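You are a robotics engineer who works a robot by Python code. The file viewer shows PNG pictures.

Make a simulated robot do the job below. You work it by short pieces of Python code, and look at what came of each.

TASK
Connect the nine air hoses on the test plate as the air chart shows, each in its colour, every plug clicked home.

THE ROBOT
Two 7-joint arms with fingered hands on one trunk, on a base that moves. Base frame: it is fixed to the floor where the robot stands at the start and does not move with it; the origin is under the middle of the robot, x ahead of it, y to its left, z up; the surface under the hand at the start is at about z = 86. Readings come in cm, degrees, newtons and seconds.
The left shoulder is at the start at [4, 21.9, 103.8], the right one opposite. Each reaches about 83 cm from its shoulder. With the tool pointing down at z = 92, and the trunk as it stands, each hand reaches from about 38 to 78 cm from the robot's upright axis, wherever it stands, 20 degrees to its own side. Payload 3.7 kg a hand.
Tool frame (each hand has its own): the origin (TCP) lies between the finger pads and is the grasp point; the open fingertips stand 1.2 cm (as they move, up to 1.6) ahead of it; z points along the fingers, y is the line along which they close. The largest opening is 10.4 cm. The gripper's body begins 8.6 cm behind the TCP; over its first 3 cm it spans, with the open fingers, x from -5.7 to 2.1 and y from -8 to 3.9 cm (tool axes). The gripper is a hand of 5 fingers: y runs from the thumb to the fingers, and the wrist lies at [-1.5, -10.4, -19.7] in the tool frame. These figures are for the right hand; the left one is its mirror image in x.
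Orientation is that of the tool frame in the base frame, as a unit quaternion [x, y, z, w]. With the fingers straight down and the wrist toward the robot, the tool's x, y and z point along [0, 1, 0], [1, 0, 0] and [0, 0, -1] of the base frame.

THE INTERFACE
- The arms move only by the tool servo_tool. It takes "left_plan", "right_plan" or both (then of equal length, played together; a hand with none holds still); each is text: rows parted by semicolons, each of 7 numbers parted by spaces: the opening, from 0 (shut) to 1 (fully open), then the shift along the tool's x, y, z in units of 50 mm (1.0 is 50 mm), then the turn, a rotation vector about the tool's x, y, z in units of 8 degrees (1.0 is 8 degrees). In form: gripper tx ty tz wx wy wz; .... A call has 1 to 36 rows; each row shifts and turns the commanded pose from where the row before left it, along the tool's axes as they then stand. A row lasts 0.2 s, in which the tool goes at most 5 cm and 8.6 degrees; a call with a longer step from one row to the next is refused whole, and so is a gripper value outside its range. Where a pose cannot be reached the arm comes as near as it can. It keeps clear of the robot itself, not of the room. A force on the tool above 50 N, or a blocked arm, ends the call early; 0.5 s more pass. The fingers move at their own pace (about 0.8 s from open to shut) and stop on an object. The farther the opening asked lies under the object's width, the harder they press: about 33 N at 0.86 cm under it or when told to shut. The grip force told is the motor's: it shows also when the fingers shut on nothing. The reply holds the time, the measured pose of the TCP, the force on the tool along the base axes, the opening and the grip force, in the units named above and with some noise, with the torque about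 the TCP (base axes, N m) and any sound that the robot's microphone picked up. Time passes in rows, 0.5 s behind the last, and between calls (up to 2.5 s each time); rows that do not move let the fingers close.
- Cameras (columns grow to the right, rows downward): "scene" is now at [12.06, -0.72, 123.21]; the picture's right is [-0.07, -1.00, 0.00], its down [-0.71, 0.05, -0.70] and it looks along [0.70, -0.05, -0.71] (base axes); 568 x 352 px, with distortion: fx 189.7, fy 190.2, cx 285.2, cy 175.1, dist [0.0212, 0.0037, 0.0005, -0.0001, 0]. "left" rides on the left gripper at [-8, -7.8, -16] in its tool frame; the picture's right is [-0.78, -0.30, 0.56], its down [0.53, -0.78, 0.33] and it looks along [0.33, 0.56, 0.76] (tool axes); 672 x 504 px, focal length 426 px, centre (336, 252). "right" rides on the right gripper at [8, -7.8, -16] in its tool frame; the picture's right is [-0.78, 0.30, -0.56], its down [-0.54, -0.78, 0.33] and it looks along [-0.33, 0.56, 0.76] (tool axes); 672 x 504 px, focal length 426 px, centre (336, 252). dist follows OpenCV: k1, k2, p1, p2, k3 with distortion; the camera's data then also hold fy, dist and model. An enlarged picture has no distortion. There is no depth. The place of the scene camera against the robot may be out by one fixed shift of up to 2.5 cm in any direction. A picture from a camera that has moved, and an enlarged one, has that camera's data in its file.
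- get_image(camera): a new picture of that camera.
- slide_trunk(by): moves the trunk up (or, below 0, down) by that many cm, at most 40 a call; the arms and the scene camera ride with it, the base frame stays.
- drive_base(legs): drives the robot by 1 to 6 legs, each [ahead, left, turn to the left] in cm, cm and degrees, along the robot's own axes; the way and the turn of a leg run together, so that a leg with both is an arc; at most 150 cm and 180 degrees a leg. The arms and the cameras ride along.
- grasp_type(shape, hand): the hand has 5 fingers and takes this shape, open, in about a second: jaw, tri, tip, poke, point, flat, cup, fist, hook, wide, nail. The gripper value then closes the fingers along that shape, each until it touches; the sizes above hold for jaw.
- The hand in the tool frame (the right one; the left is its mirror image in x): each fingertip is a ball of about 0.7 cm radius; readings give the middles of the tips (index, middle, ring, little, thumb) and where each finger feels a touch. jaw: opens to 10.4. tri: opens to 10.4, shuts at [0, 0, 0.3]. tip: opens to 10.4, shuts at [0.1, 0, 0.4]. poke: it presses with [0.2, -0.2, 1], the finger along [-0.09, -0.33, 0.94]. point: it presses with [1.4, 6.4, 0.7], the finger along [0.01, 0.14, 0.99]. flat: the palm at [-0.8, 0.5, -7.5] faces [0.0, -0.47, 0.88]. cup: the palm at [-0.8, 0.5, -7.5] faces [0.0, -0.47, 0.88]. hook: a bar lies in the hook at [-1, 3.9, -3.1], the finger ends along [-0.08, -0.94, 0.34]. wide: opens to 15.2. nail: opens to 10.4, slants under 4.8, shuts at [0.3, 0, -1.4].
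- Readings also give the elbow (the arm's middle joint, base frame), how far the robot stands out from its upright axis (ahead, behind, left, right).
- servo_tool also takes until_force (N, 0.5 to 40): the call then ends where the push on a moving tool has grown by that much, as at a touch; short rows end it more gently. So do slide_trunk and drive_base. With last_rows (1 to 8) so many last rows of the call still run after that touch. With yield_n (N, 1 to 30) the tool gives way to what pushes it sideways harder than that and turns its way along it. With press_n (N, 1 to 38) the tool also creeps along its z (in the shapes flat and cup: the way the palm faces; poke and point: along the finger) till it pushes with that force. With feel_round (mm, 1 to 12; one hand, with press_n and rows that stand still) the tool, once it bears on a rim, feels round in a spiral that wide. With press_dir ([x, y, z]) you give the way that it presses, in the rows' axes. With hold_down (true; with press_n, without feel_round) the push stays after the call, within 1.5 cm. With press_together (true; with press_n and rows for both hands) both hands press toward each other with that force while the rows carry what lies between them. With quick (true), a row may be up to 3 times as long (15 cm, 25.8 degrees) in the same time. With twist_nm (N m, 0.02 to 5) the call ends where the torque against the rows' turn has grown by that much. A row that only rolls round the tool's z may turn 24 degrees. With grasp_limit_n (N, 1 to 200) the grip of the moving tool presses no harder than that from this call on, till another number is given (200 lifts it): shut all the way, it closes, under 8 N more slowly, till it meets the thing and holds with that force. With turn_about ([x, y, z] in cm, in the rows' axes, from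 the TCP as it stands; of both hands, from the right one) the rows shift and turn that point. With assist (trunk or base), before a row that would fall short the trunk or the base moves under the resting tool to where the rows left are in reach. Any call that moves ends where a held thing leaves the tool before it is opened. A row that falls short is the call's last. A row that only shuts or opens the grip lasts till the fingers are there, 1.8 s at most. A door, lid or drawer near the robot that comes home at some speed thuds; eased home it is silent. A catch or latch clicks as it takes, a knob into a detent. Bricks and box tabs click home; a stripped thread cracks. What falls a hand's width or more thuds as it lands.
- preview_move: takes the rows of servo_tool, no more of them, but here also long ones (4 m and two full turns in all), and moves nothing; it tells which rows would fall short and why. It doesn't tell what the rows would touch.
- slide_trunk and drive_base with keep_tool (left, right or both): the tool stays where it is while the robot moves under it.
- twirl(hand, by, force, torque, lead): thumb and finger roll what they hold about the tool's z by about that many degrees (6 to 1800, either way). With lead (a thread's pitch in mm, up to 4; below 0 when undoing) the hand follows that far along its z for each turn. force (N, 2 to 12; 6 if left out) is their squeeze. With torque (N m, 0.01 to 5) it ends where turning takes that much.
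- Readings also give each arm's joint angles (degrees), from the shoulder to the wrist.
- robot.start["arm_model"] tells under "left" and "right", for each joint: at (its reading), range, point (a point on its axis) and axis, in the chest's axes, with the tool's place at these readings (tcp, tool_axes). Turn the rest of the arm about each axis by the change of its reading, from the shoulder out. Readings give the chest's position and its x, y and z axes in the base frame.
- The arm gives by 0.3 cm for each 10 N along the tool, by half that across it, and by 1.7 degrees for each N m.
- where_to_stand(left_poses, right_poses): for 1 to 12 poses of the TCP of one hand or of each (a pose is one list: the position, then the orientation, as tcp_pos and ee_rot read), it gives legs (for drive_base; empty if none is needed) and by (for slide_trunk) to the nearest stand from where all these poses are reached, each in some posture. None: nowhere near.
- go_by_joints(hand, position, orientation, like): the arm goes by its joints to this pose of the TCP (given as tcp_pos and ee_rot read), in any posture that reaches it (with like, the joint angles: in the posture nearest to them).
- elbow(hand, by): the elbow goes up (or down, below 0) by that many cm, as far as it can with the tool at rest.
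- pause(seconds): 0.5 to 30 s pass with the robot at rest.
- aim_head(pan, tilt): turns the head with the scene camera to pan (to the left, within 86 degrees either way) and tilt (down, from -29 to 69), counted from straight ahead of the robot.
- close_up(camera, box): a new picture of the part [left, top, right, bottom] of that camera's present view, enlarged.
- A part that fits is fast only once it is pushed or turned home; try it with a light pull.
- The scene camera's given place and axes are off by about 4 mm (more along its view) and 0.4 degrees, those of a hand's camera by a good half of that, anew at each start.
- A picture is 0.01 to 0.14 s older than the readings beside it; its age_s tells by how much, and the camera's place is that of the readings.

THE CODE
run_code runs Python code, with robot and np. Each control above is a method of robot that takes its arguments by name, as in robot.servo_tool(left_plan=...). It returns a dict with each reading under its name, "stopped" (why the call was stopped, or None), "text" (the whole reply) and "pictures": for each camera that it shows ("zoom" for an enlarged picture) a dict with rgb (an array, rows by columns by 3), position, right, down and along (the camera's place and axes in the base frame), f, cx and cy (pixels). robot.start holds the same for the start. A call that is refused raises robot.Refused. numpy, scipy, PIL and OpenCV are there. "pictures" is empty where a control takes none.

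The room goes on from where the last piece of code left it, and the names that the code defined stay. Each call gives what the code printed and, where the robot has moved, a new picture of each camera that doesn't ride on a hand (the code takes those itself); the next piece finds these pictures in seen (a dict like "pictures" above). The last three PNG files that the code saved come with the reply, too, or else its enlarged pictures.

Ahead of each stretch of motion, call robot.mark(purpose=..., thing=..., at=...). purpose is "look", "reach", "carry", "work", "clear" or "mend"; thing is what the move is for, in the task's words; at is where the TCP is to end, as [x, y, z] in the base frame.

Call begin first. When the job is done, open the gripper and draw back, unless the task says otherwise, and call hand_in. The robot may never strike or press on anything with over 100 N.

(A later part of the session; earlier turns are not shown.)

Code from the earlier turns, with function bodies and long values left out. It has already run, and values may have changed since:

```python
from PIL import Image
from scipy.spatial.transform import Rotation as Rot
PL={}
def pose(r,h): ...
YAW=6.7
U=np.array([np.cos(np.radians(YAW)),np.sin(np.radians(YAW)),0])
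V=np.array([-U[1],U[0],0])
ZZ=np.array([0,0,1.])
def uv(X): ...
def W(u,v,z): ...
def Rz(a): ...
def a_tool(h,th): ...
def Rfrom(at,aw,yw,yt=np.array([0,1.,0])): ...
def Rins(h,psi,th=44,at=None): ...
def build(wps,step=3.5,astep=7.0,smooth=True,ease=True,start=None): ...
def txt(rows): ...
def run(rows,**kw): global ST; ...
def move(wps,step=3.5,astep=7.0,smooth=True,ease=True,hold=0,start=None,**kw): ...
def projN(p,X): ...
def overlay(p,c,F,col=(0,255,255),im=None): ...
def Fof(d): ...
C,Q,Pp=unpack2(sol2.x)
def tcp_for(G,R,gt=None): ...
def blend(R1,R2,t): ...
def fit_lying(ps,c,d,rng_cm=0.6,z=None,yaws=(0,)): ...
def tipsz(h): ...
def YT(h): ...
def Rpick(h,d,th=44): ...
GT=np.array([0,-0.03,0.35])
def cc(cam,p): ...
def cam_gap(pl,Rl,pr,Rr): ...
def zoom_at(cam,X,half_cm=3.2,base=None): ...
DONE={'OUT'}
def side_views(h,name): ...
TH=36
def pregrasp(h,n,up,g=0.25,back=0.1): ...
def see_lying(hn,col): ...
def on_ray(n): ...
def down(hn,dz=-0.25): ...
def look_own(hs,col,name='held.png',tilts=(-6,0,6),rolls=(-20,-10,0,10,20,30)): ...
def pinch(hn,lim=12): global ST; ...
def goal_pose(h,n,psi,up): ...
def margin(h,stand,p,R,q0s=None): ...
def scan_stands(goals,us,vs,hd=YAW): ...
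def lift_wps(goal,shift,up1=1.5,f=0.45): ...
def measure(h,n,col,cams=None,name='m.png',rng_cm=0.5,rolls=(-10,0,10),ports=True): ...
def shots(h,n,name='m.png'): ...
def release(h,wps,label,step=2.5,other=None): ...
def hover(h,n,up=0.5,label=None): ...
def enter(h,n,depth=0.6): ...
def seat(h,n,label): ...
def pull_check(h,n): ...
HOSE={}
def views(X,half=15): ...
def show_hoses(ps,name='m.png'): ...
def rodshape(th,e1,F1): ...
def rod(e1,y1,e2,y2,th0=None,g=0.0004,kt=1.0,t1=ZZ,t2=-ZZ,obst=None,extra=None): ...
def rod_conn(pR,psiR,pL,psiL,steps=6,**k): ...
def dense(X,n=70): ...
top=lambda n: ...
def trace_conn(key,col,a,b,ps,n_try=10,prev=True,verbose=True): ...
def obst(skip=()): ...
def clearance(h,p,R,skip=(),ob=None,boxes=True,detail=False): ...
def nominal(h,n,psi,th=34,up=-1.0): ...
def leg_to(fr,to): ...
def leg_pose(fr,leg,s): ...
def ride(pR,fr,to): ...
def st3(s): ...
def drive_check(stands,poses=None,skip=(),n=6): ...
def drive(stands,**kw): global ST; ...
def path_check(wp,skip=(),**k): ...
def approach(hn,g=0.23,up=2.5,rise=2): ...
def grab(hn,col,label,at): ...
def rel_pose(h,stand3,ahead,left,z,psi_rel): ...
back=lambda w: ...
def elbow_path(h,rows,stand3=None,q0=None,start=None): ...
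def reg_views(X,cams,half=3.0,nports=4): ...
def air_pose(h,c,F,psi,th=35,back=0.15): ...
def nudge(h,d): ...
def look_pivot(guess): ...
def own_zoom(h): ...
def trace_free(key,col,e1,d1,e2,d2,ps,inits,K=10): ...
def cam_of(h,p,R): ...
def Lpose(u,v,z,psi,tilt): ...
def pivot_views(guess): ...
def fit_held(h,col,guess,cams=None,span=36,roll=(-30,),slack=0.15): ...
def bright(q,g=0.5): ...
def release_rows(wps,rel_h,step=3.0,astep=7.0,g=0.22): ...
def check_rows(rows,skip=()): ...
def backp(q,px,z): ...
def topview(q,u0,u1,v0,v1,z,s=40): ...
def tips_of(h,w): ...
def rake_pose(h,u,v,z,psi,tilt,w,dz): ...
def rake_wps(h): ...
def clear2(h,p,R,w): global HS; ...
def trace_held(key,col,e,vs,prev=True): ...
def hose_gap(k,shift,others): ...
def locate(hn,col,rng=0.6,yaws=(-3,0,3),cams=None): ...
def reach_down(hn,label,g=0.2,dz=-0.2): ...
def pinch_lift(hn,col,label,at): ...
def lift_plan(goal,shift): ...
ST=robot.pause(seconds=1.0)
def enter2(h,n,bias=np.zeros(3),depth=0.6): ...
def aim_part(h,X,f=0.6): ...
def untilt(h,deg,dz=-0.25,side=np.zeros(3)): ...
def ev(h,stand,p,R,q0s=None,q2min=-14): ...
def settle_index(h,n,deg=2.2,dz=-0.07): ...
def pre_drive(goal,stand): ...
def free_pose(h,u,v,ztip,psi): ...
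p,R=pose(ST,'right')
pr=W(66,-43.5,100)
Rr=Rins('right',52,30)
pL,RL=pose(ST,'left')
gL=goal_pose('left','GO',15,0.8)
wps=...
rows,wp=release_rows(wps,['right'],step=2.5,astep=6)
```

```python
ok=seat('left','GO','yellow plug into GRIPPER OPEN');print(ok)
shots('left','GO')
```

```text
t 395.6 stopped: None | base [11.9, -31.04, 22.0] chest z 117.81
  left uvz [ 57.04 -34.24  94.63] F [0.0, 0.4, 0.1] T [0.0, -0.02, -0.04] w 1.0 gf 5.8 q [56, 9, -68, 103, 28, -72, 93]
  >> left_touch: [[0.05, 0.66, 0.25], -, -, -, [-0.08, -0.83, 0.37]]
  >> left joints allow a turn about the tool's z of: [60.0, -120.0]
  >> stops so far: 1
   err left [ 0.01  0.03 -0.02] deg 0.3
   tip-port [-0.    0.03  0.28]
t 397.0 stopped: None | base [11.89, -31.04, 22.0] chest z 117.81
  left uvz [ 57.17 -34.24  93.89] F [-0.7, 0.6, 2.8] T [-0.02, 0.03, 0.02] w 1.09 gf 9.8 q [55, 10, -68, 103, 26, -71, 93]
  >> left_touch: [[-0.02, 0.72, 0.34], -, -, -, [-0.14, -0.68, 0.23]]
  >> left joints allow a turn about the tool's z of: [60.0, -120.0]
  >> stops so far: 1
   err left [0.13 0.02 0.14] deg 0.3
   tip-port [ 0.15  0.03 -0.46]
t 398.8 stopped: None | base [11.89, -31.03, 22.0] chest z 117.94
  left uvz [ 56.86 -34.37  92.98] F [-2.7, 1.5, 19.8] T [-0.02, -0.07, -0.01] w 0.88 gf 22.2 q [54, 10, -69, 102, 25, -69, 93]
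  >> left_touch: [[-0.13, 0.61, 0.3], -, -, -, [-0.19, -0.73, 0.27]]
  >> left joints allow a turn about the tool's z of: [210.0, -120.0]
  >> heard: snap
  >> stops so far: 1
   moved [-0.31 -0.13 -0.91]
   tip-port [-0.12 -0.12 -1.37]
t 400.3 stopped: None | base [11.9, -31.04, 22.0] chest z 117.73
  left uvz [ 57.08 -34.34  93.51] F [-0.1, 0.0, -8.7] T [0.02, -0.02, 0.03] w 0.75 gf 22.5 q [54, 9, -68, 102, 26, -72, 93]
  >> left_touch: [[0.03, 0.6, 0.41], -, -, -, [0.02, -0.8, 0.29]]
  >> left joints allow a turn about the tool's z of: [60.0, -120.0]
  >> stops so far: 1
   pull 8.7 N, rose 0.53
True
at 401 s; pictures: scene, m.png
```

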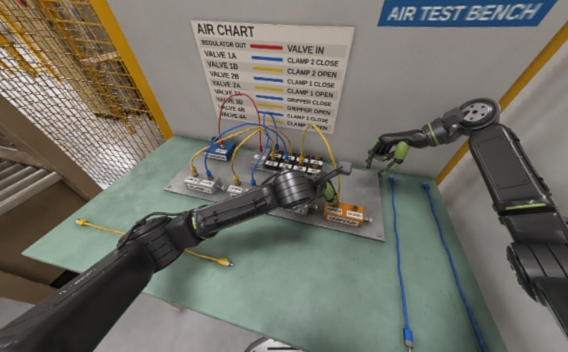

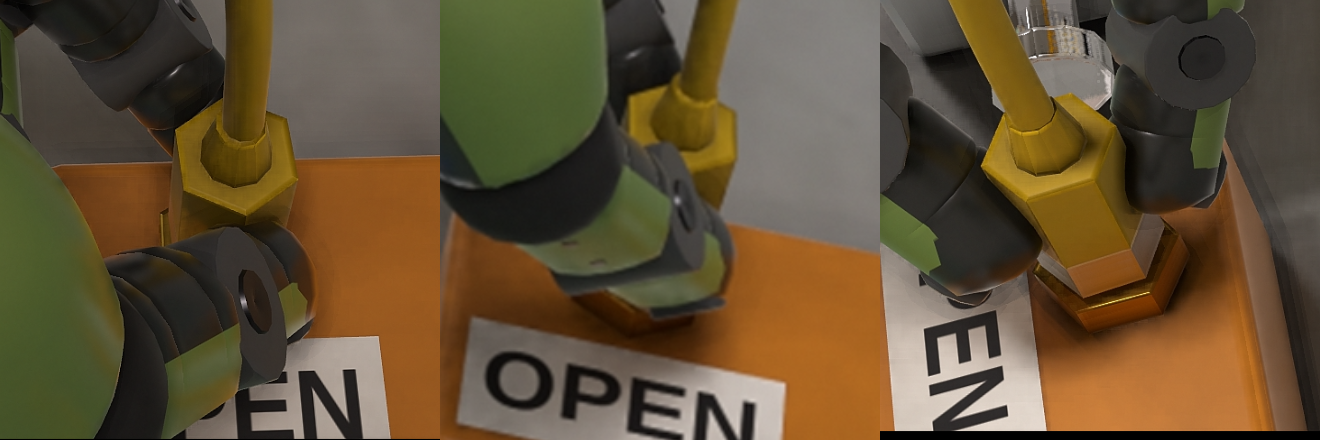

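```python
DONE.add('GO')
QA=[[72,27,-68,60,88,-45,35],[68,25,-73,80,23,-62,116],[60,40,-50,100,50,-85,-40],[80,40,-80,90,60,-90,-90],[40,20,-30,90,0,-85,140],[70,30,-60,70,80,-90,-120],[60,50,-50,90,90,-90,-60]]
def top_pose(h,X,psi,tilt=0): R=Rins(h,psi,tilt);return X+0.2*ZZ-R@np.array([0,0,0.35]),R
for n in ('b3N','b4N'):
  for stand in [(-18,-12,YAW),(-18,-22,YAW),(-12,-22,YAW-15),(-12,-32,YAW)]:
    print(n,stand,'R+90',[ev('right',stand,*top_pose('right',PL[n][0],90,t),QA) for t in (0,-25)])
    print('       L-90',ev('left',stand,*top_pose('left',PL[n][0],-90,0),QA),'R-90',ev('right',stand,*top_pose('right',PL[n][0],-90,0),QA))
for stand in [(-17,-5,YAW),(-10,-5,YAW),(-10,5,YAW),(-10,5,YAW-15)]:
    print(stand,'L end',[(psi,ev('left',stand,*top_pose('left',W(39,16,86.7),psi,0),QA)) for psi in (-130,-160)],'R end',ev('right',stand,*top_pose('right',W(39,16,86.7),0,0),QA))
```

```text
b3N (-18, -12, 6.7) R+90 [(33, [5, -59, 113], [74, 57, -83, 55, 124, -82, -98]), (50, [-5, -63, 108], [36, 67, -37, 81, 110, -65, -103])]
       L-90 None R-90 (10, [7, -58, 112], [73, 52, -85, 90, 50, -105, 127])
b3N (-18, -22, 6.7) R+90 [(34, [5, -68, 108], [59, 52, -58, 72, 106, -81, -78]), (49, [-3, -71, 106], [36, 62, -40, 95, 98, -58, -85])]
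       L-90 None R-90 (2, [11, -63, 110], [72, 40, -84, 91, 52, -113, 138])
b3N (-12, -22, -8.3) R+90 [(32, [5, -68, 106], [63, 38, -63, 74, 103, -83, -76]), (48, [-3, -72, 106], [54, 52, -61, 96, 98, -58, -84])]
       L-90 (21, [26, -13, 109], [73, -2, -84, 63, 80, -52, -13]) R-90 (1, [11, -63, 110], [75, 25, -89, 92, 52, -114, 138])
b3N (-12, -32, 6.7) R+90 [(46, [9, -79, 107], [56, 54, -63, 98, 101, -69, -57]), (28, [2, -81, 105], [33, 61, -44, 116, 80, -52, -59])]
       L-90 (20, [22, -14, 108], [71, -3, -84, 69, 84, -55, -23]) R-90 (1, [20, -68, 113], [82, 30, -100, 102, 70, -114, 163])
b4N (-18, -12, 6.7) R+90 [None, (37, [-2, -63, 111], [57, 68, -62, 48, 127, -78, -129])]
       L-90 None R-90 (24, [2, -61, 113], [73, 63, -85, 80, 49, -91, 111])
b4N (-18, -22, 6.7) R+90 [(28, [5, -69, 112], [72, 57, -80, 50, 123, -87, -102]), (47, [-5, -73, 108], [36, 68, -37, 76, 114, -68, -109])]
       L-90 None R-90 (13, [5, -69, 112], [73, 56, -85, 90, 50, -102, 124])
b4N (-12, -22, -8.3) R+90 [(22, [4, -69, 109], [67, 41, -63, 51, 106, -93, -98]), (47, [-5, -73, 108], [55, 57, -58, 77, 113, -68, -108])]
       L-90 None R-90 (11, [5, -69, 111], [75, 41, -87, 91, 48, -104, 123])
b4N (-12, -32, 6.7) R+90 [(39, [4, -82, 110], [53, 66, -59, 87, 112, -76, -78]), (39, [-3, -85, 110], [20, 77, -33, 105, 108, -50, -90])]
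       L-90 None R-90 (1, [12, -78, 111], [71, 52, -87, 108, 55, -114, 144])
(-17, -5, 6.7) L end [(-130, (10, [18, 23, 111], [77, 14, -70, 19, 101, -105, -124])), (-160, None)] R end None
(-10, -5, 6.7) L end [(-130, (17, [20, 34, 108], [67, 35, -68, 63, 106, -98, -103])), (-160, (5, [22, 29, 110], [73, 27, -77, 54, 103, -110, -129]))] R end None
(-10, 5, 6.7) L end [(-130, (21, [22, 38, 107], [67, 24, -67, 64, 103, -94, -93])), (-160, (7, [24, 33, 109], [73, 15, -76, 51, 102, -108, -121]))] R end (22, [25, -15, 108], [73, -1, -90, 85, 36, -86, 88])
(-10, 5, -8.3) L end [(-130, (27, [25, 42, 107], [60, 49, -64, 83, 108, -88, -86])), (-160, (12, [28, 38, 109], [67, 41, -72, 74, 107, -103, -111]))] R end None
at 401 s; pictures: none, as the robot has not moved
```

```python
vs=views(W(64,-28,102),16);trace_conn('3B','y','3B','GO',vs,n_try=5);show_hoses(vs,'c.png')
wps={'left':[(W(52,-27,98.5),Rins('left',15,33),0.22),(W(46,-8,101),Rins('left',15,25),0.22),(W(46,15,101),Rins('left',15,15),0.22)]}
rows,wp=release_rows(wps,['left'],step=4);check_rows(rows,skip=('GO',))
stand=(-18,-12,YAW)
drive_check([stand],poses={'left':wp['left'][-1][:2],'right':pose(ST,'right')},n=10)
locate({'right':'b3N','left':'b4N'},'b',cams=('scene',))
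```

```text
3B 3.8 [[72.0, -21.3, 95.0], [71.8, -21.3, 99.1], [71.1, -21.5, 103.3], [69.7, -22.4, 107.2], [67.1, -24.0, 110.0], [63.8, -26.4, 110.8], [60.9, -28.9, 109.4], [58.9, -31.2, 106.5], [57.9, -33.1, 102.8], [57.3, -34.3, 98.6]]
17 rows every row is in reach
left clear [0.4, 0.4, 0.9, 3.4, 5.2, 6.0, 6.8, 5.8, 5.1, 5.2, 5.4, 7.1, 7.4, 8.0, 8.5, 9.0, 9.5]
hand gap 12.8
drive clearance {'left': [11.4, 12.9, 14.2, 15.4, 16.7, 18.1, 19.4, 20.6, 21.7, 22.7], 'right': [8.0, 7.1, 5.8, 5.7, 6.4, 8.1, 10.3, 12.1, 14.2, 16.5]}
right b3N 1 was [ 31.91 -51.5   86.68] now [ 31.99 -51.4   86.69] [-1.    0.06  0.  ] 0.56
b4N not seen
at 401 s; pictures: scene, c.png, m.png
```

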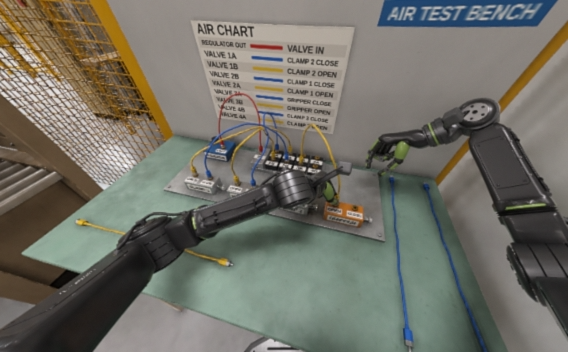

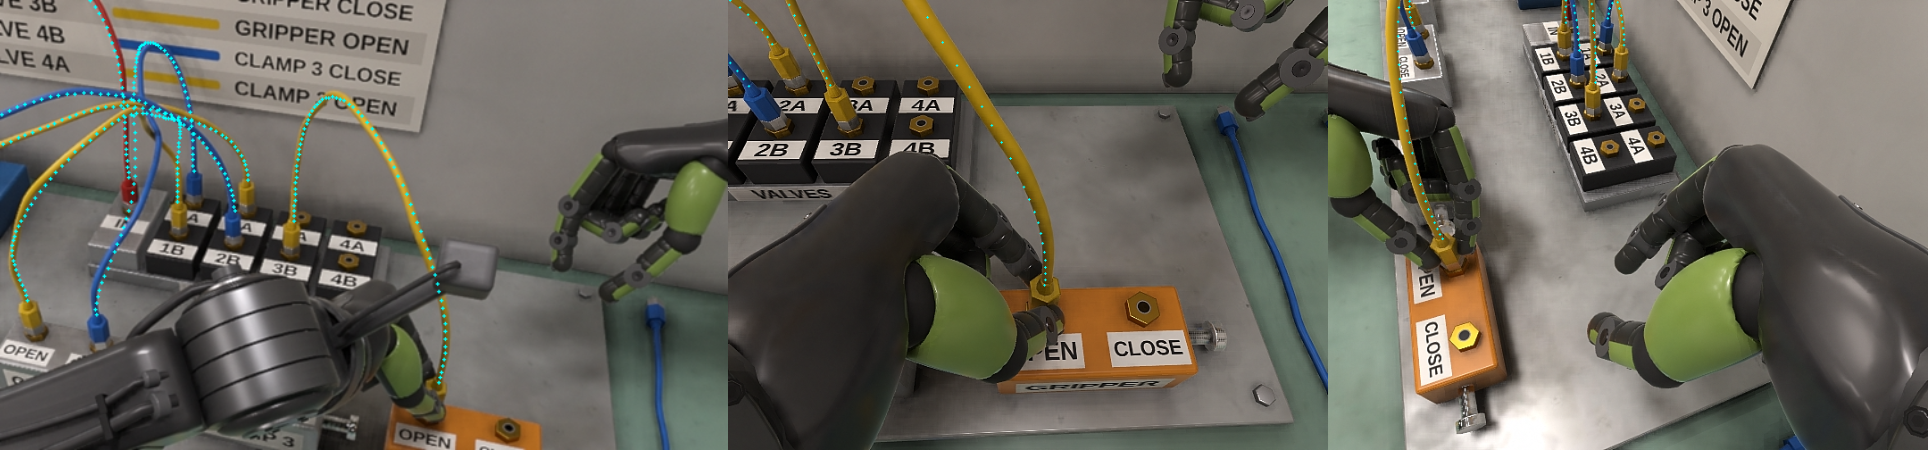

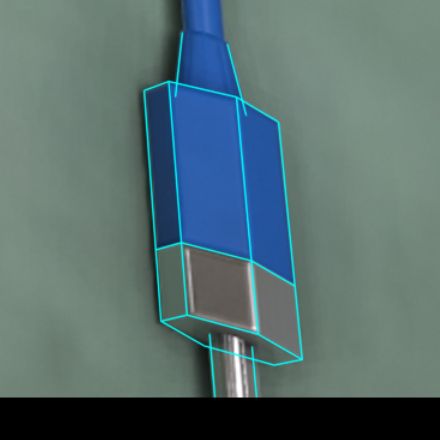

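```python
robot.mark(purpose='clear',thing='yellow plug in GRIPPER OPEN',at=wp['left'][-1][0].round(1).tolist())
run(rows)
robot.mark(purpose='reach',thing='near plug of the blue hose beside the plate',at=PL['b3N'][0].round(1).tolist())
drive([stand])
locate({'right':'b3N'},'b')
def psi_of(h,n):
    d=PL[n][1];return np.degrees(np.arctan2(d@V,d@U))
def drag_grip(n,up,g,tilt=-14,back=0.0):
    c,d=PL[n];y=np.cross(d,ZZ);psi=np.degrees(np.arctan2(y@V,y@U))
    R=Rfrom(a_tool('right',tilt),-ZZ,y,YT('right'));return (c-back*d+up*ZZ-R@GT,R,g),psi
g1,psi=drag_grip('b3N',1.8,0.22);g2,_=drag_grip('b3N',0.05,0.22);print(psi)
p,R=pose(ST,'right')
wp={'right':[(p*0.35+0.65*g1[0]+1.5*ZZ,blend(R,g1[1],0.7),0.22),g1,g2]}
rows=build(wp,step=2,astep=7);check_rows(rows)
```

```text
t 404.9 stopped: None | base [11.89, -31.04, 22.0] chest z 117.9
  left uvz [ 45.92  14.97 100.23] F [0.2, 0.1, -0.3] T [0.02, -0.01, 0.01] w 2.32 gf 0.1 q [52, 78, -44, 107, 80, -60, 32]
  >> left joints allow a turn about the tool's z of: [120.0, -170.0]
  >> stops so far: 1
t 407.7 stopped: None | base [-16.64, -13.64, 6.6] chest z 117.81
  left uvz [ 30.48  23.29 100.27] F [-0.3, 0.0, -0.3] T [-0.01, -0.02, 0.02] w 2.32 gf 0.1 q [52, 78, -44, 107, 80, -61, 32]
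  right uvz [ 34.43 -38.37  99.53] F [-0.1, 0.3, -0.1] T [0.01, 0.02, -0.02] w 2.28 gf 0.1 q [51, 42, -21, 75, 89, -91, -11]
  >> stops so far: 1
  base uv [-18.12 -11.61   0.  ]
right b3N 1 was [ 31.99 -51.4   86.69] now [ 31.86 -51.44  86.69] [-1.    0.06  0.  ] 0.55
86.72849421609976
13 rows every row is in reach
right clear [16.5, 16.5, 16.5, 16.6, 16.8, 17.1, 17.4, 17.7, 17.7, 17.5, 17.5, 17.1, 16.9]
elbow -58.4
hand gap 58.6
at 408 s; pictures: scene, m.png
```

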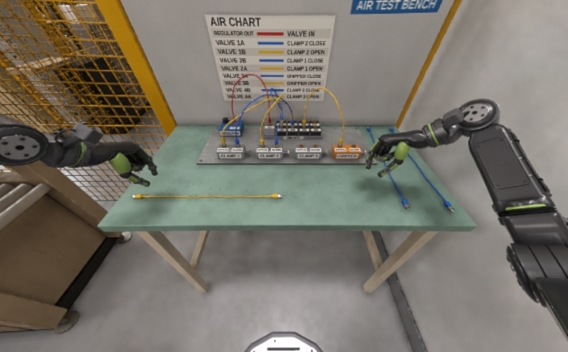

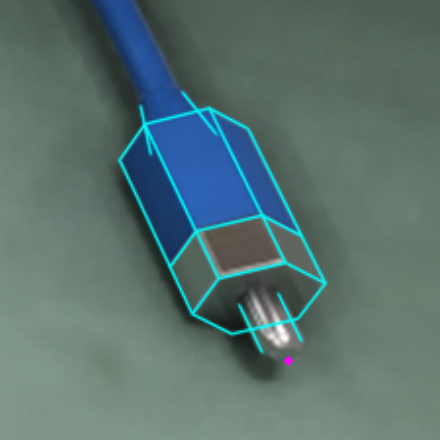

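```python
for h in rows: rows[h]+=[[0.22,0,0,0,0,0,0]]
run(rows);print(tipsz('right')[1].round(2).tolist())
q=zoom_at('right',PL['b3N'][0],3);c1,d1,sc=fit_lying([q],*PL['b3N'],0.5,yaws=(-3,0,3));print(uv(c1),uv(d1),sc)
Image.fromarray(overlay(q,c1,Fof(d1))).save('m.png')
```

```text
t 410.8 stopped: None | base [-16.64, -13.64, 6.6] chest z 117.83
  right uvz [ 31.62 -51.27  87.19] F [-0.2, 0.7, 4.1] T [0.0, 0.01, -0.03] w 2.29 gf 0.0 q [34, 52, -16, 74, 90, -86, -91]
  >> right_touch: [[0.3, 2.11, 1.15], -, -, -, [0.37, -2.25, 1.18]]
  >> right joints allow a turn about the tool's z of: [320.0, -100.0]
  >> stops so far: 1
[[31.86, -49.38, 86.76], [31.59, -53.17, 86.89]]
[ 31.87 -51.41  86.69] [-1.    0.06  0.  ] 0.6224157784012334
at 411 s; pictures: scene, m.png
```

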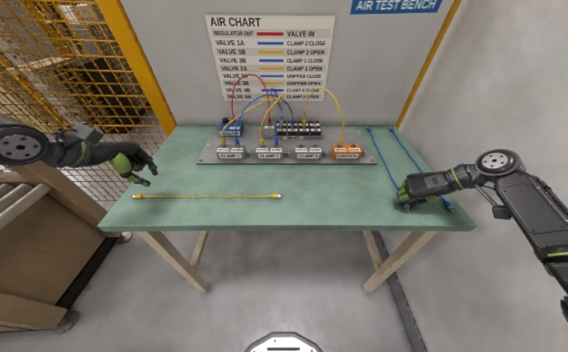

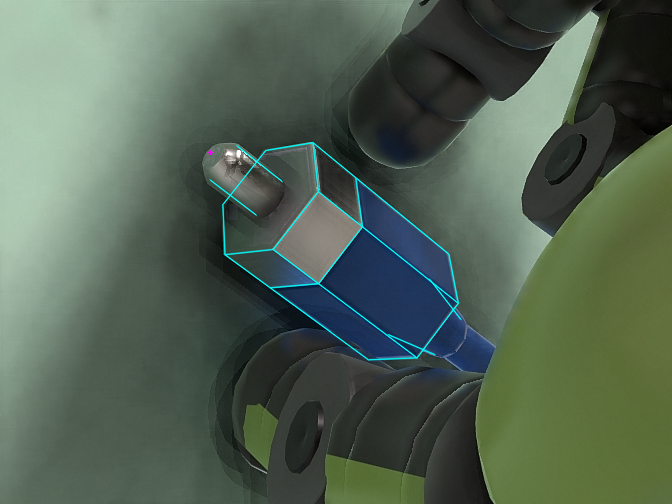

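```python
for stand in [(-14,-4,YAW),(-12,-2,YAW),(-12,0,YAW),(-12,-2,YAW+8)]:
    print(stand,[(v_,t,ev('right',stand,*top_pose('right',W(39.3,v_,87),10,t),QA+[[73,-1,-90,85,36,-86,88]],-20)) for v_,t in ((10,-14),(14,-14),(14,5))])
```

```text
(-14, -4, 6.7) [(10, -14, (9, [20, -16, 111], [77, -14, -95, 62, 40, -81, 68])), (14, -14, None), (14, 5, (14, [20, -19, 110], [75, -9, -90, 65, 42, -68, 75]))]
(-12, -2, 6.7) [(10, -14, (14, [23, -17, 111], [77, -9, -95, 72, 40, -85, 72])), (14, -14, (6, [21, -13, 111], [77, -17, -95, 61, 40, -83, 70])), (14, 5, (19, [22, -19, 109], [73, -4, -89, 75, 39, -73, 77]))]
(-12, 0, 6.7) [(10, -14, (18, [23, -17, 111], [77, -5, -95, 77, 39, -86, 72])), (14, -14, (10, [22, -13, 111], [77, -13, -95, 67, 40, -84, 71])), (14, 5, (22, [23, -20, 108], [73, -1, -89, 79, 39, -73, 78]))]
(-12, -2, 14.7) [(10, -14, (24, [26, -18, 111], [77, 1, -94, 81, 39, -89, 76])), (14, -14, (17, [25, -13, 111], [77, -6, -94, 71, 40, -88, 75])), (14, 5, (29, [26, -20, 109], [74, 6, -89, 84, 38, -76, 83]))]
at 411 s; pictures: none, as the robot has not moved
```

```python
PL['b3N']=(c1,d1);pinch({'right':'b3N'})
def drag_pose(u,v,psi,tilt=-14,z=87.35):
    R=Rfrom(a_tool('right',tilt),-ZZ,Rz(psi)@U,YT('right'));return (W(u,v,z)-R@GT,R,0)
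robot.mark(purpose='carry',thing='pull the blue hose into the free lane in front of the plate',at=drag_pose(39.3,13,10)[0].round(1).tolist())
move({'right':[drag_pose(31.3,-50.6,84),drag_pose(30.3,-44,68),drag_pose(32,-29,40)]},step=2.5,astep=6)
if not ST['stopped']: drive([(-12,-2,YAW)])
def table_view(name='m.png',box=(22,82,-70,40),s=10):
    q=cc('scene',robot.close_up(camera='scene',box=[90,110,490,250])['pictures']['zoom']|{'hd':ST['robot x, y, heading'][2]})
    Image.fromarray(topview(q,*box,86.3,s=s)).save(name);return q
table_view();Image.fromarray(bright(own_zoom('right'),0.75)).save('c.png')
```

```text
t 411.5 stopped: None | base [-16.64, -13.64, 6.6] chest z 117.83
  right uvz [ 31.62 -51.13  87.33] F [-1.4, 1.0, 3.6] T [0.1, -0.02, 0.02] w 0.67 gf 3.7 q [34, 52, -16, 73, 90, -87, -91]
  >> right_touch: [[0.21, 1.22, 1.09], -, -, -, [-0.03, -0.8, 0.72]]
  >> right joints allow a turn about the tool's z of: [320.0, -100.0]
  >> stops so far: 1
right [[0.0, 1.35, 0.47], [-0.02, -1.39, 0.35]]
t 414.2 stopped: None | base [-16.64, -13.64, 6.6] chest z 117.9
  right uvz [ 32.11 -29.01  87.43] F [-0.7, -0.6, 2.5] T [0.0, 0.01, -0.02] w 0.81 gf 5.5 q [30, 32, -31, 111, 33, -80, -4]
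  >> right_touch: [[0.14, 0.7, 0.75], -, -, -, [0.08, -0.79, 0.51]]
  >> right joints allow a turn about the tool's z of: [110.0, -190.0]
  >> stops so far: 1
   err right [ 0.14 -0.1  -0.26] deg 0.6
t 416.0 stopped: None | base [-11.96, -3.81, 6.5] chest z 117.95
  left uvz [ 36.45  33.25 100.28] F [0.4, -0.4, 0.6] T [0.0, 0.0, 0.02] w 2.32 gf 0.0 q [52, 78, -44, 107, 80, -61, 32]
  right uvz [ 38.25 -19.2   87.4 ] F [0.3, 0.2, 2.5] T [-0.01, 0.02, -0.03] w 0.8 gf 5.3 q [30, 32, -31, 111, 33, -80, -4]
  >> right_touch: [[0.09, 0.65, 0.68], -, -, -, [0.1, -0.82, 0.58]]
  >> stops so far: 1
  base uv [-12.32  -2.39   0.  ]
at 416 s; pictures: scene, m.png, c.png
```

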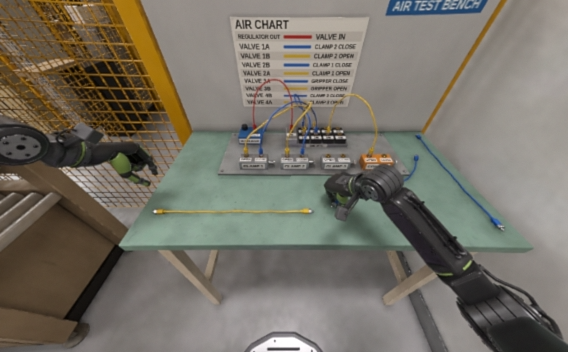

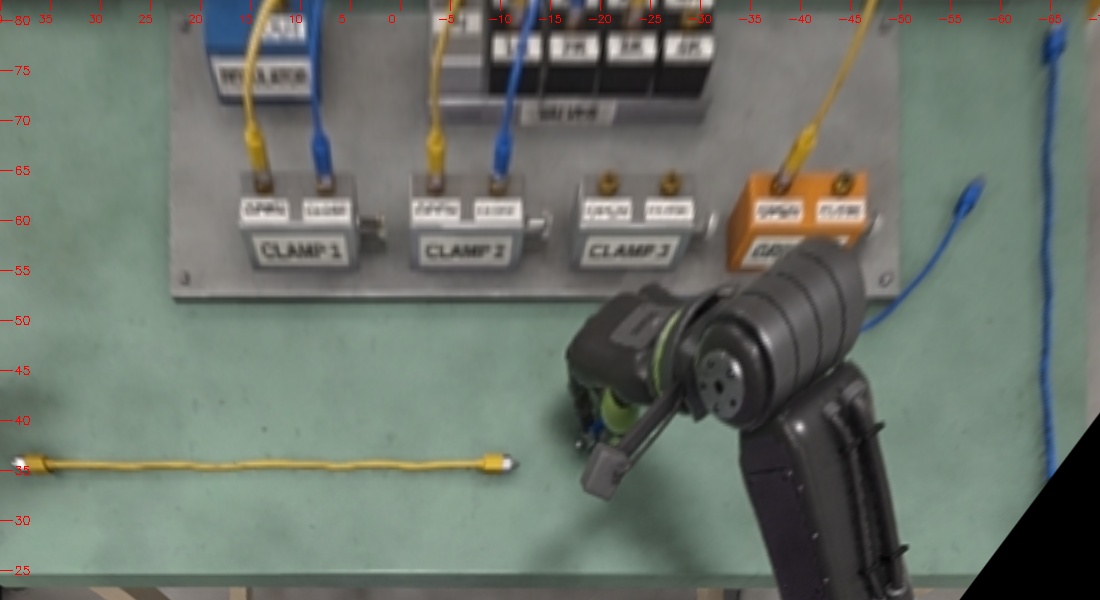

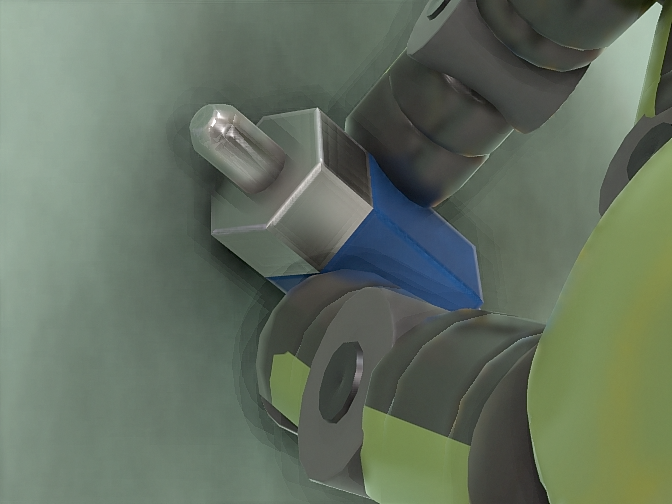

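```python
wp={'right':[drag_pose(39.3,-15,25,-13,87.7),drag_pose(39.6,-6,16,-11,87.7),drag_pose(39.3,13,8,-8,87.6)]}
rows=build(wp,step=2.5,astep=6);check_rows(rows)
r=robot.preview_move(right_plan=txt(rows['right']))
if 'every row is in reach' in r['text']:
    run(rows);table_view()
```

```text
16 rows every row is in reach
right clear [10.2, 10.0, 9.5, 9.2, 9.0, 8.9, 8.8, 8.7, 8.7, 8.7, 8.7, 8.7, 8.7, 8.7, 8.7, 8.7]
elbow -38.9
hand gap 8.8
t 419.7 stopped: None | base [-11.96, -3.82, 6.5] chest z 117.95
  right uvz [39.37 13.1  88.19] F [0.5, -1.4, 4.0] T [0.01, 0.02, -0.02] w 0.49 gf 5.2 q [61, -15, -71, 66, 16, -90, 60]
  >> right_touch: [-, -, -, -, [0.04, -0.5, 0.61]]
  >> right joints allow a turn about the tool's z of: [10.0, -100.0]
  >> stops so far: 1
at 420 s; pictures: scene, m.png
```

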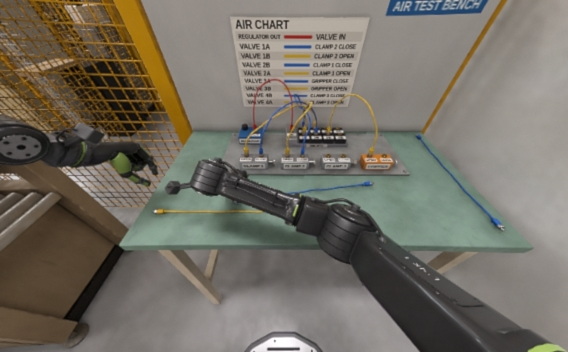

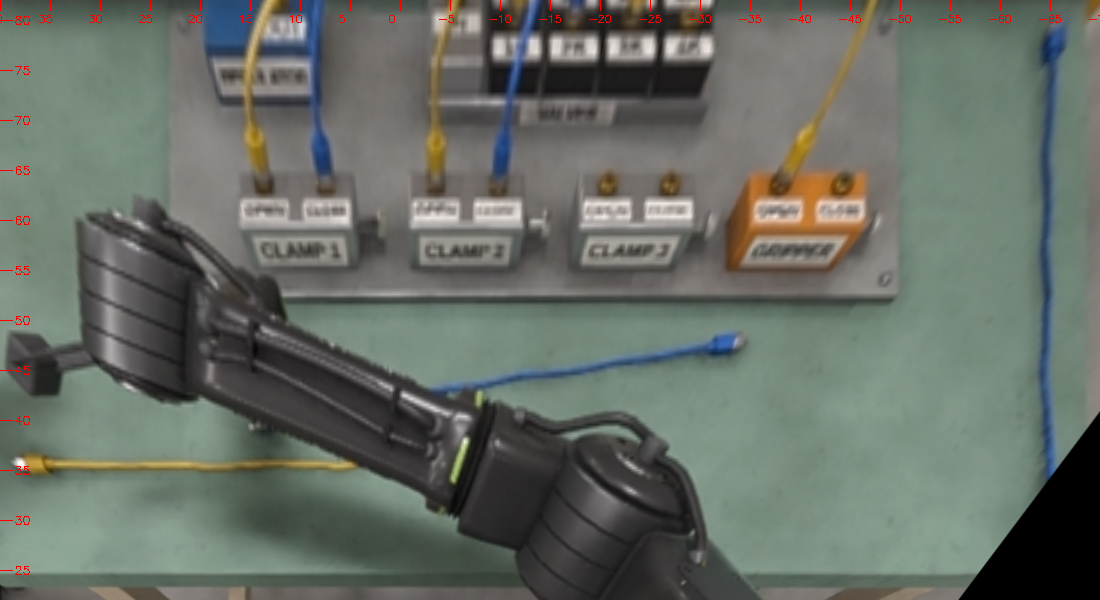

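```python
q=zoom_at('right',pose(ST,'right')[0],4);q2=zoom_at('left',pose(ST,'right')[0],4)
Image.fromarray(np.hstack([bright(x,0.75)[:440] for x in (q,q2) if x is not None])).save('m.png');print(ST['right_fingertips'],tipsz('right')[1].round(2))
```

```text
[[0.2, 0.52, 0.33], [-0.82, -0.35, -5.28], [-2.44, -0.61, -6.1], [-3.65, -0.71, -6.61], [-0.23, -0.66, 0.2]] [[39.87 13.3  87.84]
 [38.74 12.77 88.02]]
at 420 s; pictures: m.png
```

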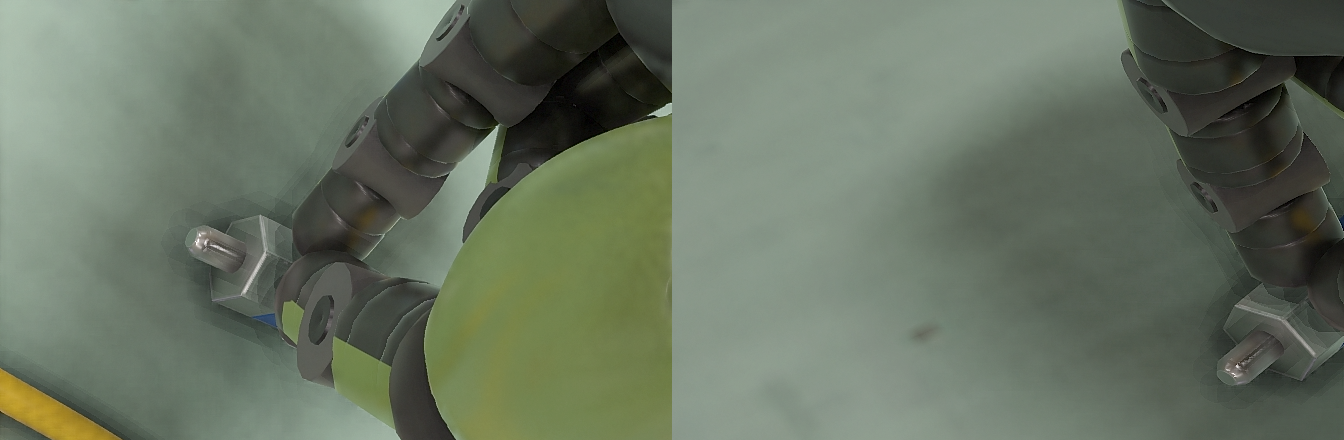

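```python
PL['b3L']=(W(39.3,13.0,86.69),Rz(10)@V);PL['b3R']=(W(47.2,-32.4,86.69),Rz(11)@-V)
hn={'left':'b3L','right':'b3R'}
locate({'right':'b3R'},'b',rng=1.0,yaws=(-5,0,5),cams=('scene',))
QP=[[84,18,-115,86,33,-104,66],[67,22,-91,86,11,-110,49],[56,27,-79,92,-4,-95,33]]
for stand in [(-12.3,-2.4,YAW),(-14,-8,YAW),(-14,-10,YAW+8)]:
    print(stand,[ev(h,stand,*pregrasp(h,n,0)[:2],QP) for h,n in hn.items()])
p,R=pose(ST,'right');pL,RL=pose(ST,'left')
wp={'right':[(p+2.5*ZZ,R,0.05),(W(41,-5,95),Rins('right',10,-5),0.2),(W(46.5,-31.5,96),Rins('right',11,-10),0.2)],
    'left':[(pL,RL,0.22),(W(38,28,99),Rins('left',12,5),0.2),(W(39,14,96),Rins('left',10,-10),0.2)]}
rows=build(wp,step=4);check_rows(rows)
```

```text
right b3R 1 was [ 47.2  -32.4   86.69] now [ 47.   -32.46  86.69] [ 0.14 -0.99  0.  ] 0.67
(-12.3, -2.4, 6.7) [(2, [23, 21, 111], [80, 7, -112, 80, 37, -113, 70]), (28, [17, -41, 108], [69, 36, -94, 90, 8, -87, 43])]
(-14, -8, 6.7) [(7, [21, 20, 112], [81, 14, -113, 83, 36, -108, 68]), (28, [20, -40, 114], [85, 22, -119, 82, 26, -85, 58])]
(-14, -10, 14.7) [(12, [18, 19, 112], [81, 7, -114, 77, 34, -103, 64]), (25, [23, -41, 115], [86, 30, -120, 89, 27, -90, 62])]
14 rows every row is in reach
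right clear [9.6, 10.0, 10.2, 10.3, 10.4, 10.4, 9.8, 9.2, 8.7, 8.1, 7.6, 7.1, 6.8, 6.6]
left clear [20.8, 20.1, 19.3, 18.6, 17.8, 17.1, 16.2, 15.5, 15.0, 14.6, 13.7, 13.0, 12.6, 12.5]
elbow -46.3
hand gap 8.8
at 420 s; pictures: scene, m.png
```

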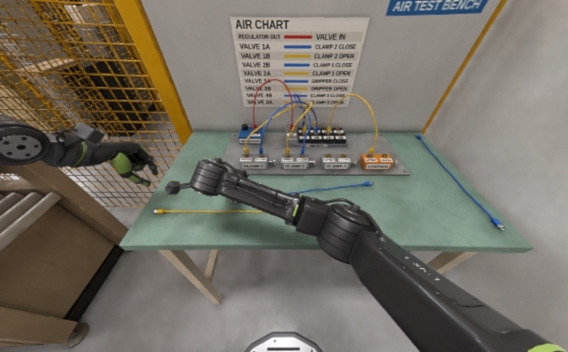

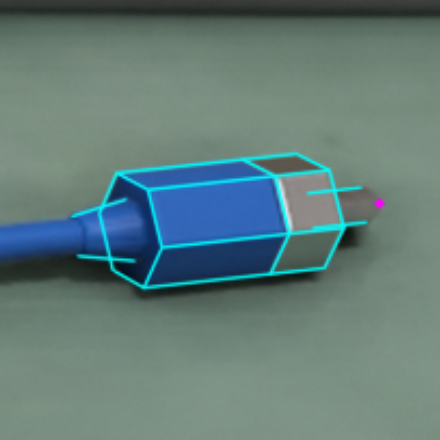

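```python
stand=(-14,-10,YAW+8)
pd=pre_drive({'right':(W(47,-32,96),Rins('right',8,-10)),'left':(W(39,13,96),Rins('left',10,-10))},stand)
wp={'right':[(p+2.5*ZZ,R,0.05),((p+pd['right'][0])/2+3.5*ZZ,blend(R,pd['right'][1],0.5),0.2),(*pd['right'],0.2)],
    'left':[(pL,RL,0.22),(pL*0.8+0.2*pd['left'][0],blend(RL,pd['left'][1],0.3),0.2),(*pd['left'],0.2)]}
rows=build(wp,step=4);check_rows(rows)
robot.mark(purpose='reach',thing='both plugs of the blue hose',at=PL['b3R'][0].round(1).tolist())
run(rows)
if not ST['stopped']:
    drive([stand]);locate(hn,'b',rng=1.0,yaws=(-8,-4,0,4,8))
```

```text
14 rows every row is in reach
right clear [9.6, 9.9, 9.9, 9.8, 9.7, 9.7, 9.5, 9.3, 9.0, 8.6, 8.3, 8.0, 7.8, 7.7]
left clear [20.8, 20.4, 19.8, 19.3, 18.8, 18.3, 17.8, 16.3, 14.8, 13.7, 11.7, 10.1, 9.2, 8.8]
elbow -46.7
hand gap 8.9
t 423.7 stopped: None | base [-11.96, -3.82, 6.5] chest z 117.98
  right uvz [ 44.82 -33.21  95.46] F [-0.5, -0.2, -0.4] T [0.02, -0.02, 0.01] w 2.16 gf 0.0 q [71, 54, -69, 98, 48, -74, 41]
  left uvz [43.57 12.69 95.98] F [-0.3, -0.5, -0.2] T [-0.02, -0.02, 0.01] w 2.19 gf 0.1 q [68, 31, -64, 100, 36, -95, 54]
  >> left joints allow a turn about the tool's z of: [140.0, -120.0]
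  >> right joints allow a turn about the tool's z of: [140.0, -120.0]
  >> stops so far: 1
t 425.4 stopped: None | base [-12.66, -11.4, 15.1] chest z 118.0
  left uvz [39.23 12.85 96.02] F [-0.7, 0.9, 0.3] T [0.05, 0.02, 0.02] w 2.19 gf 0.1 q [68, 31, -64, 100, 36, -95, 53]
  right uvz [ 46.92 -32.41  95.36] F [0.3, 0.3, -0.8] T [0.05, 0.0, -0.02] w 2.16 gf 0.1 q [71, 55, -69, 98, 49, -74, 41]
  >> stops so far: 1
  base uv [-13.9   -9.85   0.  ]
left b3L 2 was [39.3  13.   86.69] now [39.36 12.7  86.69] [-0.26  0.97  0.  ] 0.43
right b3R 2 was [ 47.   -32.46  86.69] now [ 47.07 -32.31  86.69] [ 0.15 -0.99  0.  ] 0.54
at 425 s; pictures: scene, m.png
```

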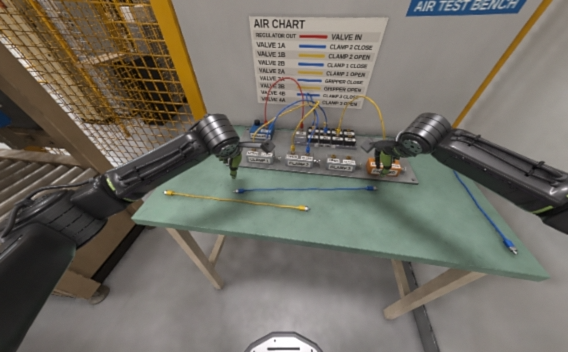

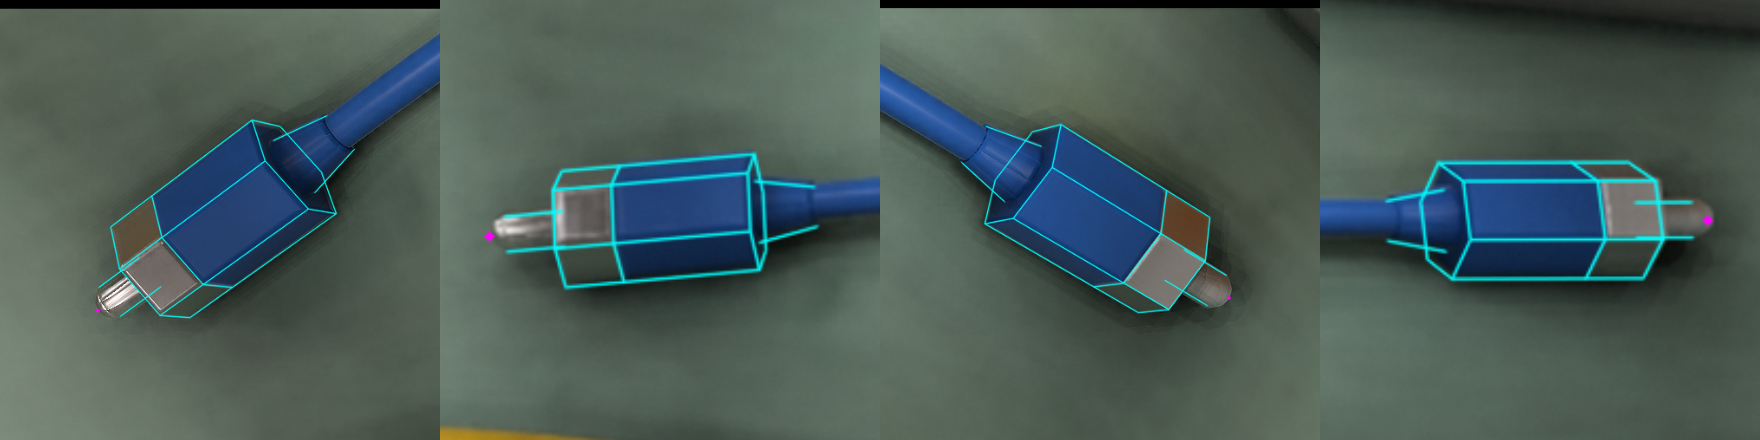

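```python
def pregrasp(h,n,up,g=0.25,back=0.1):
    c,d=PL[n];R=Rpick(h,d,TH);ax=np.cross(ZZ,R[:,1]);ax=d*np.sign(ax@d)
    R=Rot.from_rotvec(ax*np.radians({'left':1.8,'right':0.7}[h])).as_matrix()@R
    return (tcp_for(c-back*d+ZZ*up,R),R,g)
PL['b3L']=(PL['b3L'][0],Rz(13)@V)
G={h:pregrasp(h,n,-0.2,g=0.19) for h,n in hn.items()}
cl=[clear2(h,*G[h][:2],2.0) for h in hn];gap=cam_gap(*G['left'][:2],*G['right'][:2]);print(cl,gap)
if all(float(c[0].split()[0])>-0.05 for c in cl) and gap>1: reach_down(hn,'both plugs of the blue hose',g=0.19)
```

```text
[('7.0 block s7', np.float64(8.7)), ('1.0 block s5', np.float64(2.46))] 2.626701713042757
t 428.0 stopped: None | base [-12.66, -11.39, 15.1] chest z 118.11
  left uvz [39.48 12.31 86.92] F [1.1, -0.1, 5.4] T [0.05, -0.01, 0.01] w 2.18 gf 8.2 q [68, 7, -93, 72, 14, -108, 50]
  right uvz [ 47.13 -31.66  86.94] F [0.0, 0.5, 3.7] T [-0.07, 0.09, -0.01] w 1.89 gf 0.0 q [67, 34, -92, 89, 9, -95, 45]
  >> left_touch: [[-0.22, 1.14, 0.77], -, -, -, [-0.09, -1.27, 0.73]]
  >> right_touch: [-, -, -, -, [0.04, -2.16, 1.2]]
  >> left joints allow a turn about the tool's z of: [110.0, -50.0]
  >> right joints allow a turn about the tool's z of: [50.0, -120.0]
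  >> stops so far: 1
left err [ 0.01 -0.02  0.22] [[40.85, 12.72, 86.72], [38.18, 12.23, 86.84]]
right err [0.1  0.26 0.24] [[48.9, -31.73, 86.8], [45.48, -32.23, 86.81]]
at 428 s; pictures: scene, m.png
```

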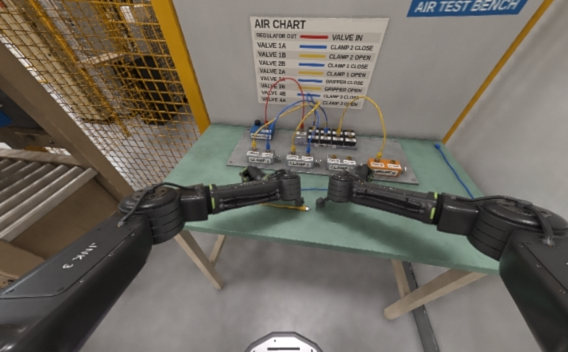

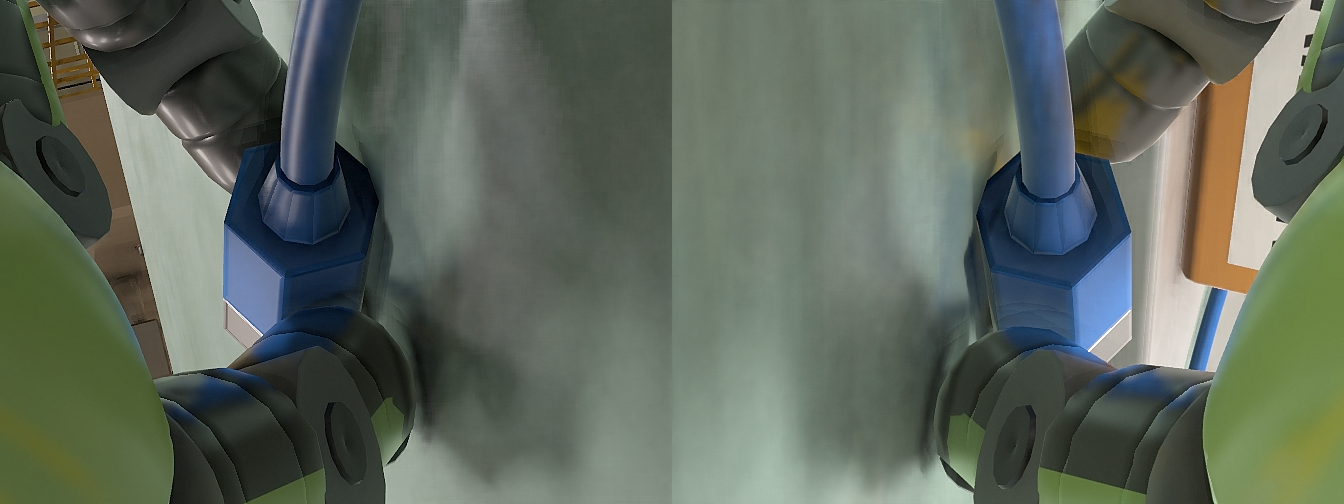

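```python
settle_index('right','b3R',deg=1.2,dz=-0.05)
pinch_lift(hn,'b','blue hose to VALVE 3A and GRIPPER CLOSE',nominal('right','3A',8,38,1.5)[0])
```

```text
t 428.8 stopped: None | base [-12.66, -11.39, 15.1] chest z 118.11
  right uvz [ 47.04 -31.83  86.96] F [-0.8, 1.3, 5.7] T [-0.07, 0.08, 0.01] w 2.04 gf 0.0 q [67, 34, -92, 88, 10, -95, 44]
  >> left_touch: [[-0.32, 1.31, 0.91], -, -, -, [-0.13, -1.28, 0.72]]
  >> right_touch: [-, -, -, -, [0.08, -2.1, 1.19]]
  >> right joints allow a turn about the tool's z of: [50.0, -120.0]
  >> stops so far: 1
   err right [-0.09 -0.16  0.07] deg 0.3
t 429.7 stopped: None | base [-12.65, -11.39, 15.1] chest z 118.1
  left uvz [39.58 12.29 86.87] F [0.8, 0.1, 5.2] T [0.04, -0.05, -0.02] w 1.8 gf 11.9 q [68, 7, -93, 72, 14, -108, 50]
  right uvz [ 47.23 -31.87  86.9 ] F [0.7, 0.2, 4.6] T [-0.05, -0.1, 0.03] w 1.16 gf 12.1 q [67, 34, -92, 88, 10, -95, 44]
  >> left_touch: [[-0.19, 1.09, 0.57], -, -, -, [0.02, -0.71, 0.33]]
  >> right_touch: [[0.06, 1.06, 0.7], -, -, -, [0.03, -0.74, 0.41]]
  >> left joints allow a turn about the tool's z of: [110.0, -50.0]
  >> right joints allow a turn about the tool's z of: [50.0, -120.0]
  >> stops so far: 1
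left [[-0.09, 1.32, 0.33], [0.17, -1.34, 0.15]]
right [[-0.06, 1.4, 0.31], [-0.14, -1.16, 0.34]]
t 430.9 stopped: None | base [-12.66, -11.39, 15.1] chest z 118.12
  left uvz [39.67 11.86 88.76] F [-0.8, 0.4, 1.0] T [-0.01, 0.0, 0.0] w 1.53 gf 5.7 q [70, 8, -92, 74, 15, -110, 48]
  right uvz [ 47.06 -31.72  88.84] F [-1.0, -0.2, 0.3] T [-0.01, 0.05, 0.03] w 1.05 gf 5.2 q [69, 35, -90, 91, 12, -97, 42]
  >> left_touch: [[-0.1, 0.8, 0.25], -, -, -, [-0.21, -0.78, 0.33]]
  >> right_touch: [[0.0, 0.82, 0.34], -, -, -, [0.2, -0.8, 0.37]]
  >> left joints allow a turn about the tool's z of: [110.0, -60.0]
  >> right joints allow a turn about the tool's z of: [100.0, -120.0]
  >> stops so far: 1
   err left [ 0.02 -0.13 -0.31] 
   err right [-0.13 -0.15 -0.26] 
left theta 39 side -2 | n-off plug 0.32 tips [0.28 0.07] | along 0.25 y -0.02 roll -5 [4.4]
right theta 36 side -0 | n-off plug 0.20 tips [0.29 0.22] | along 0.23 y 0.09 roll 9 [4.6]
at 431 s; pictures: scene, held.png
```

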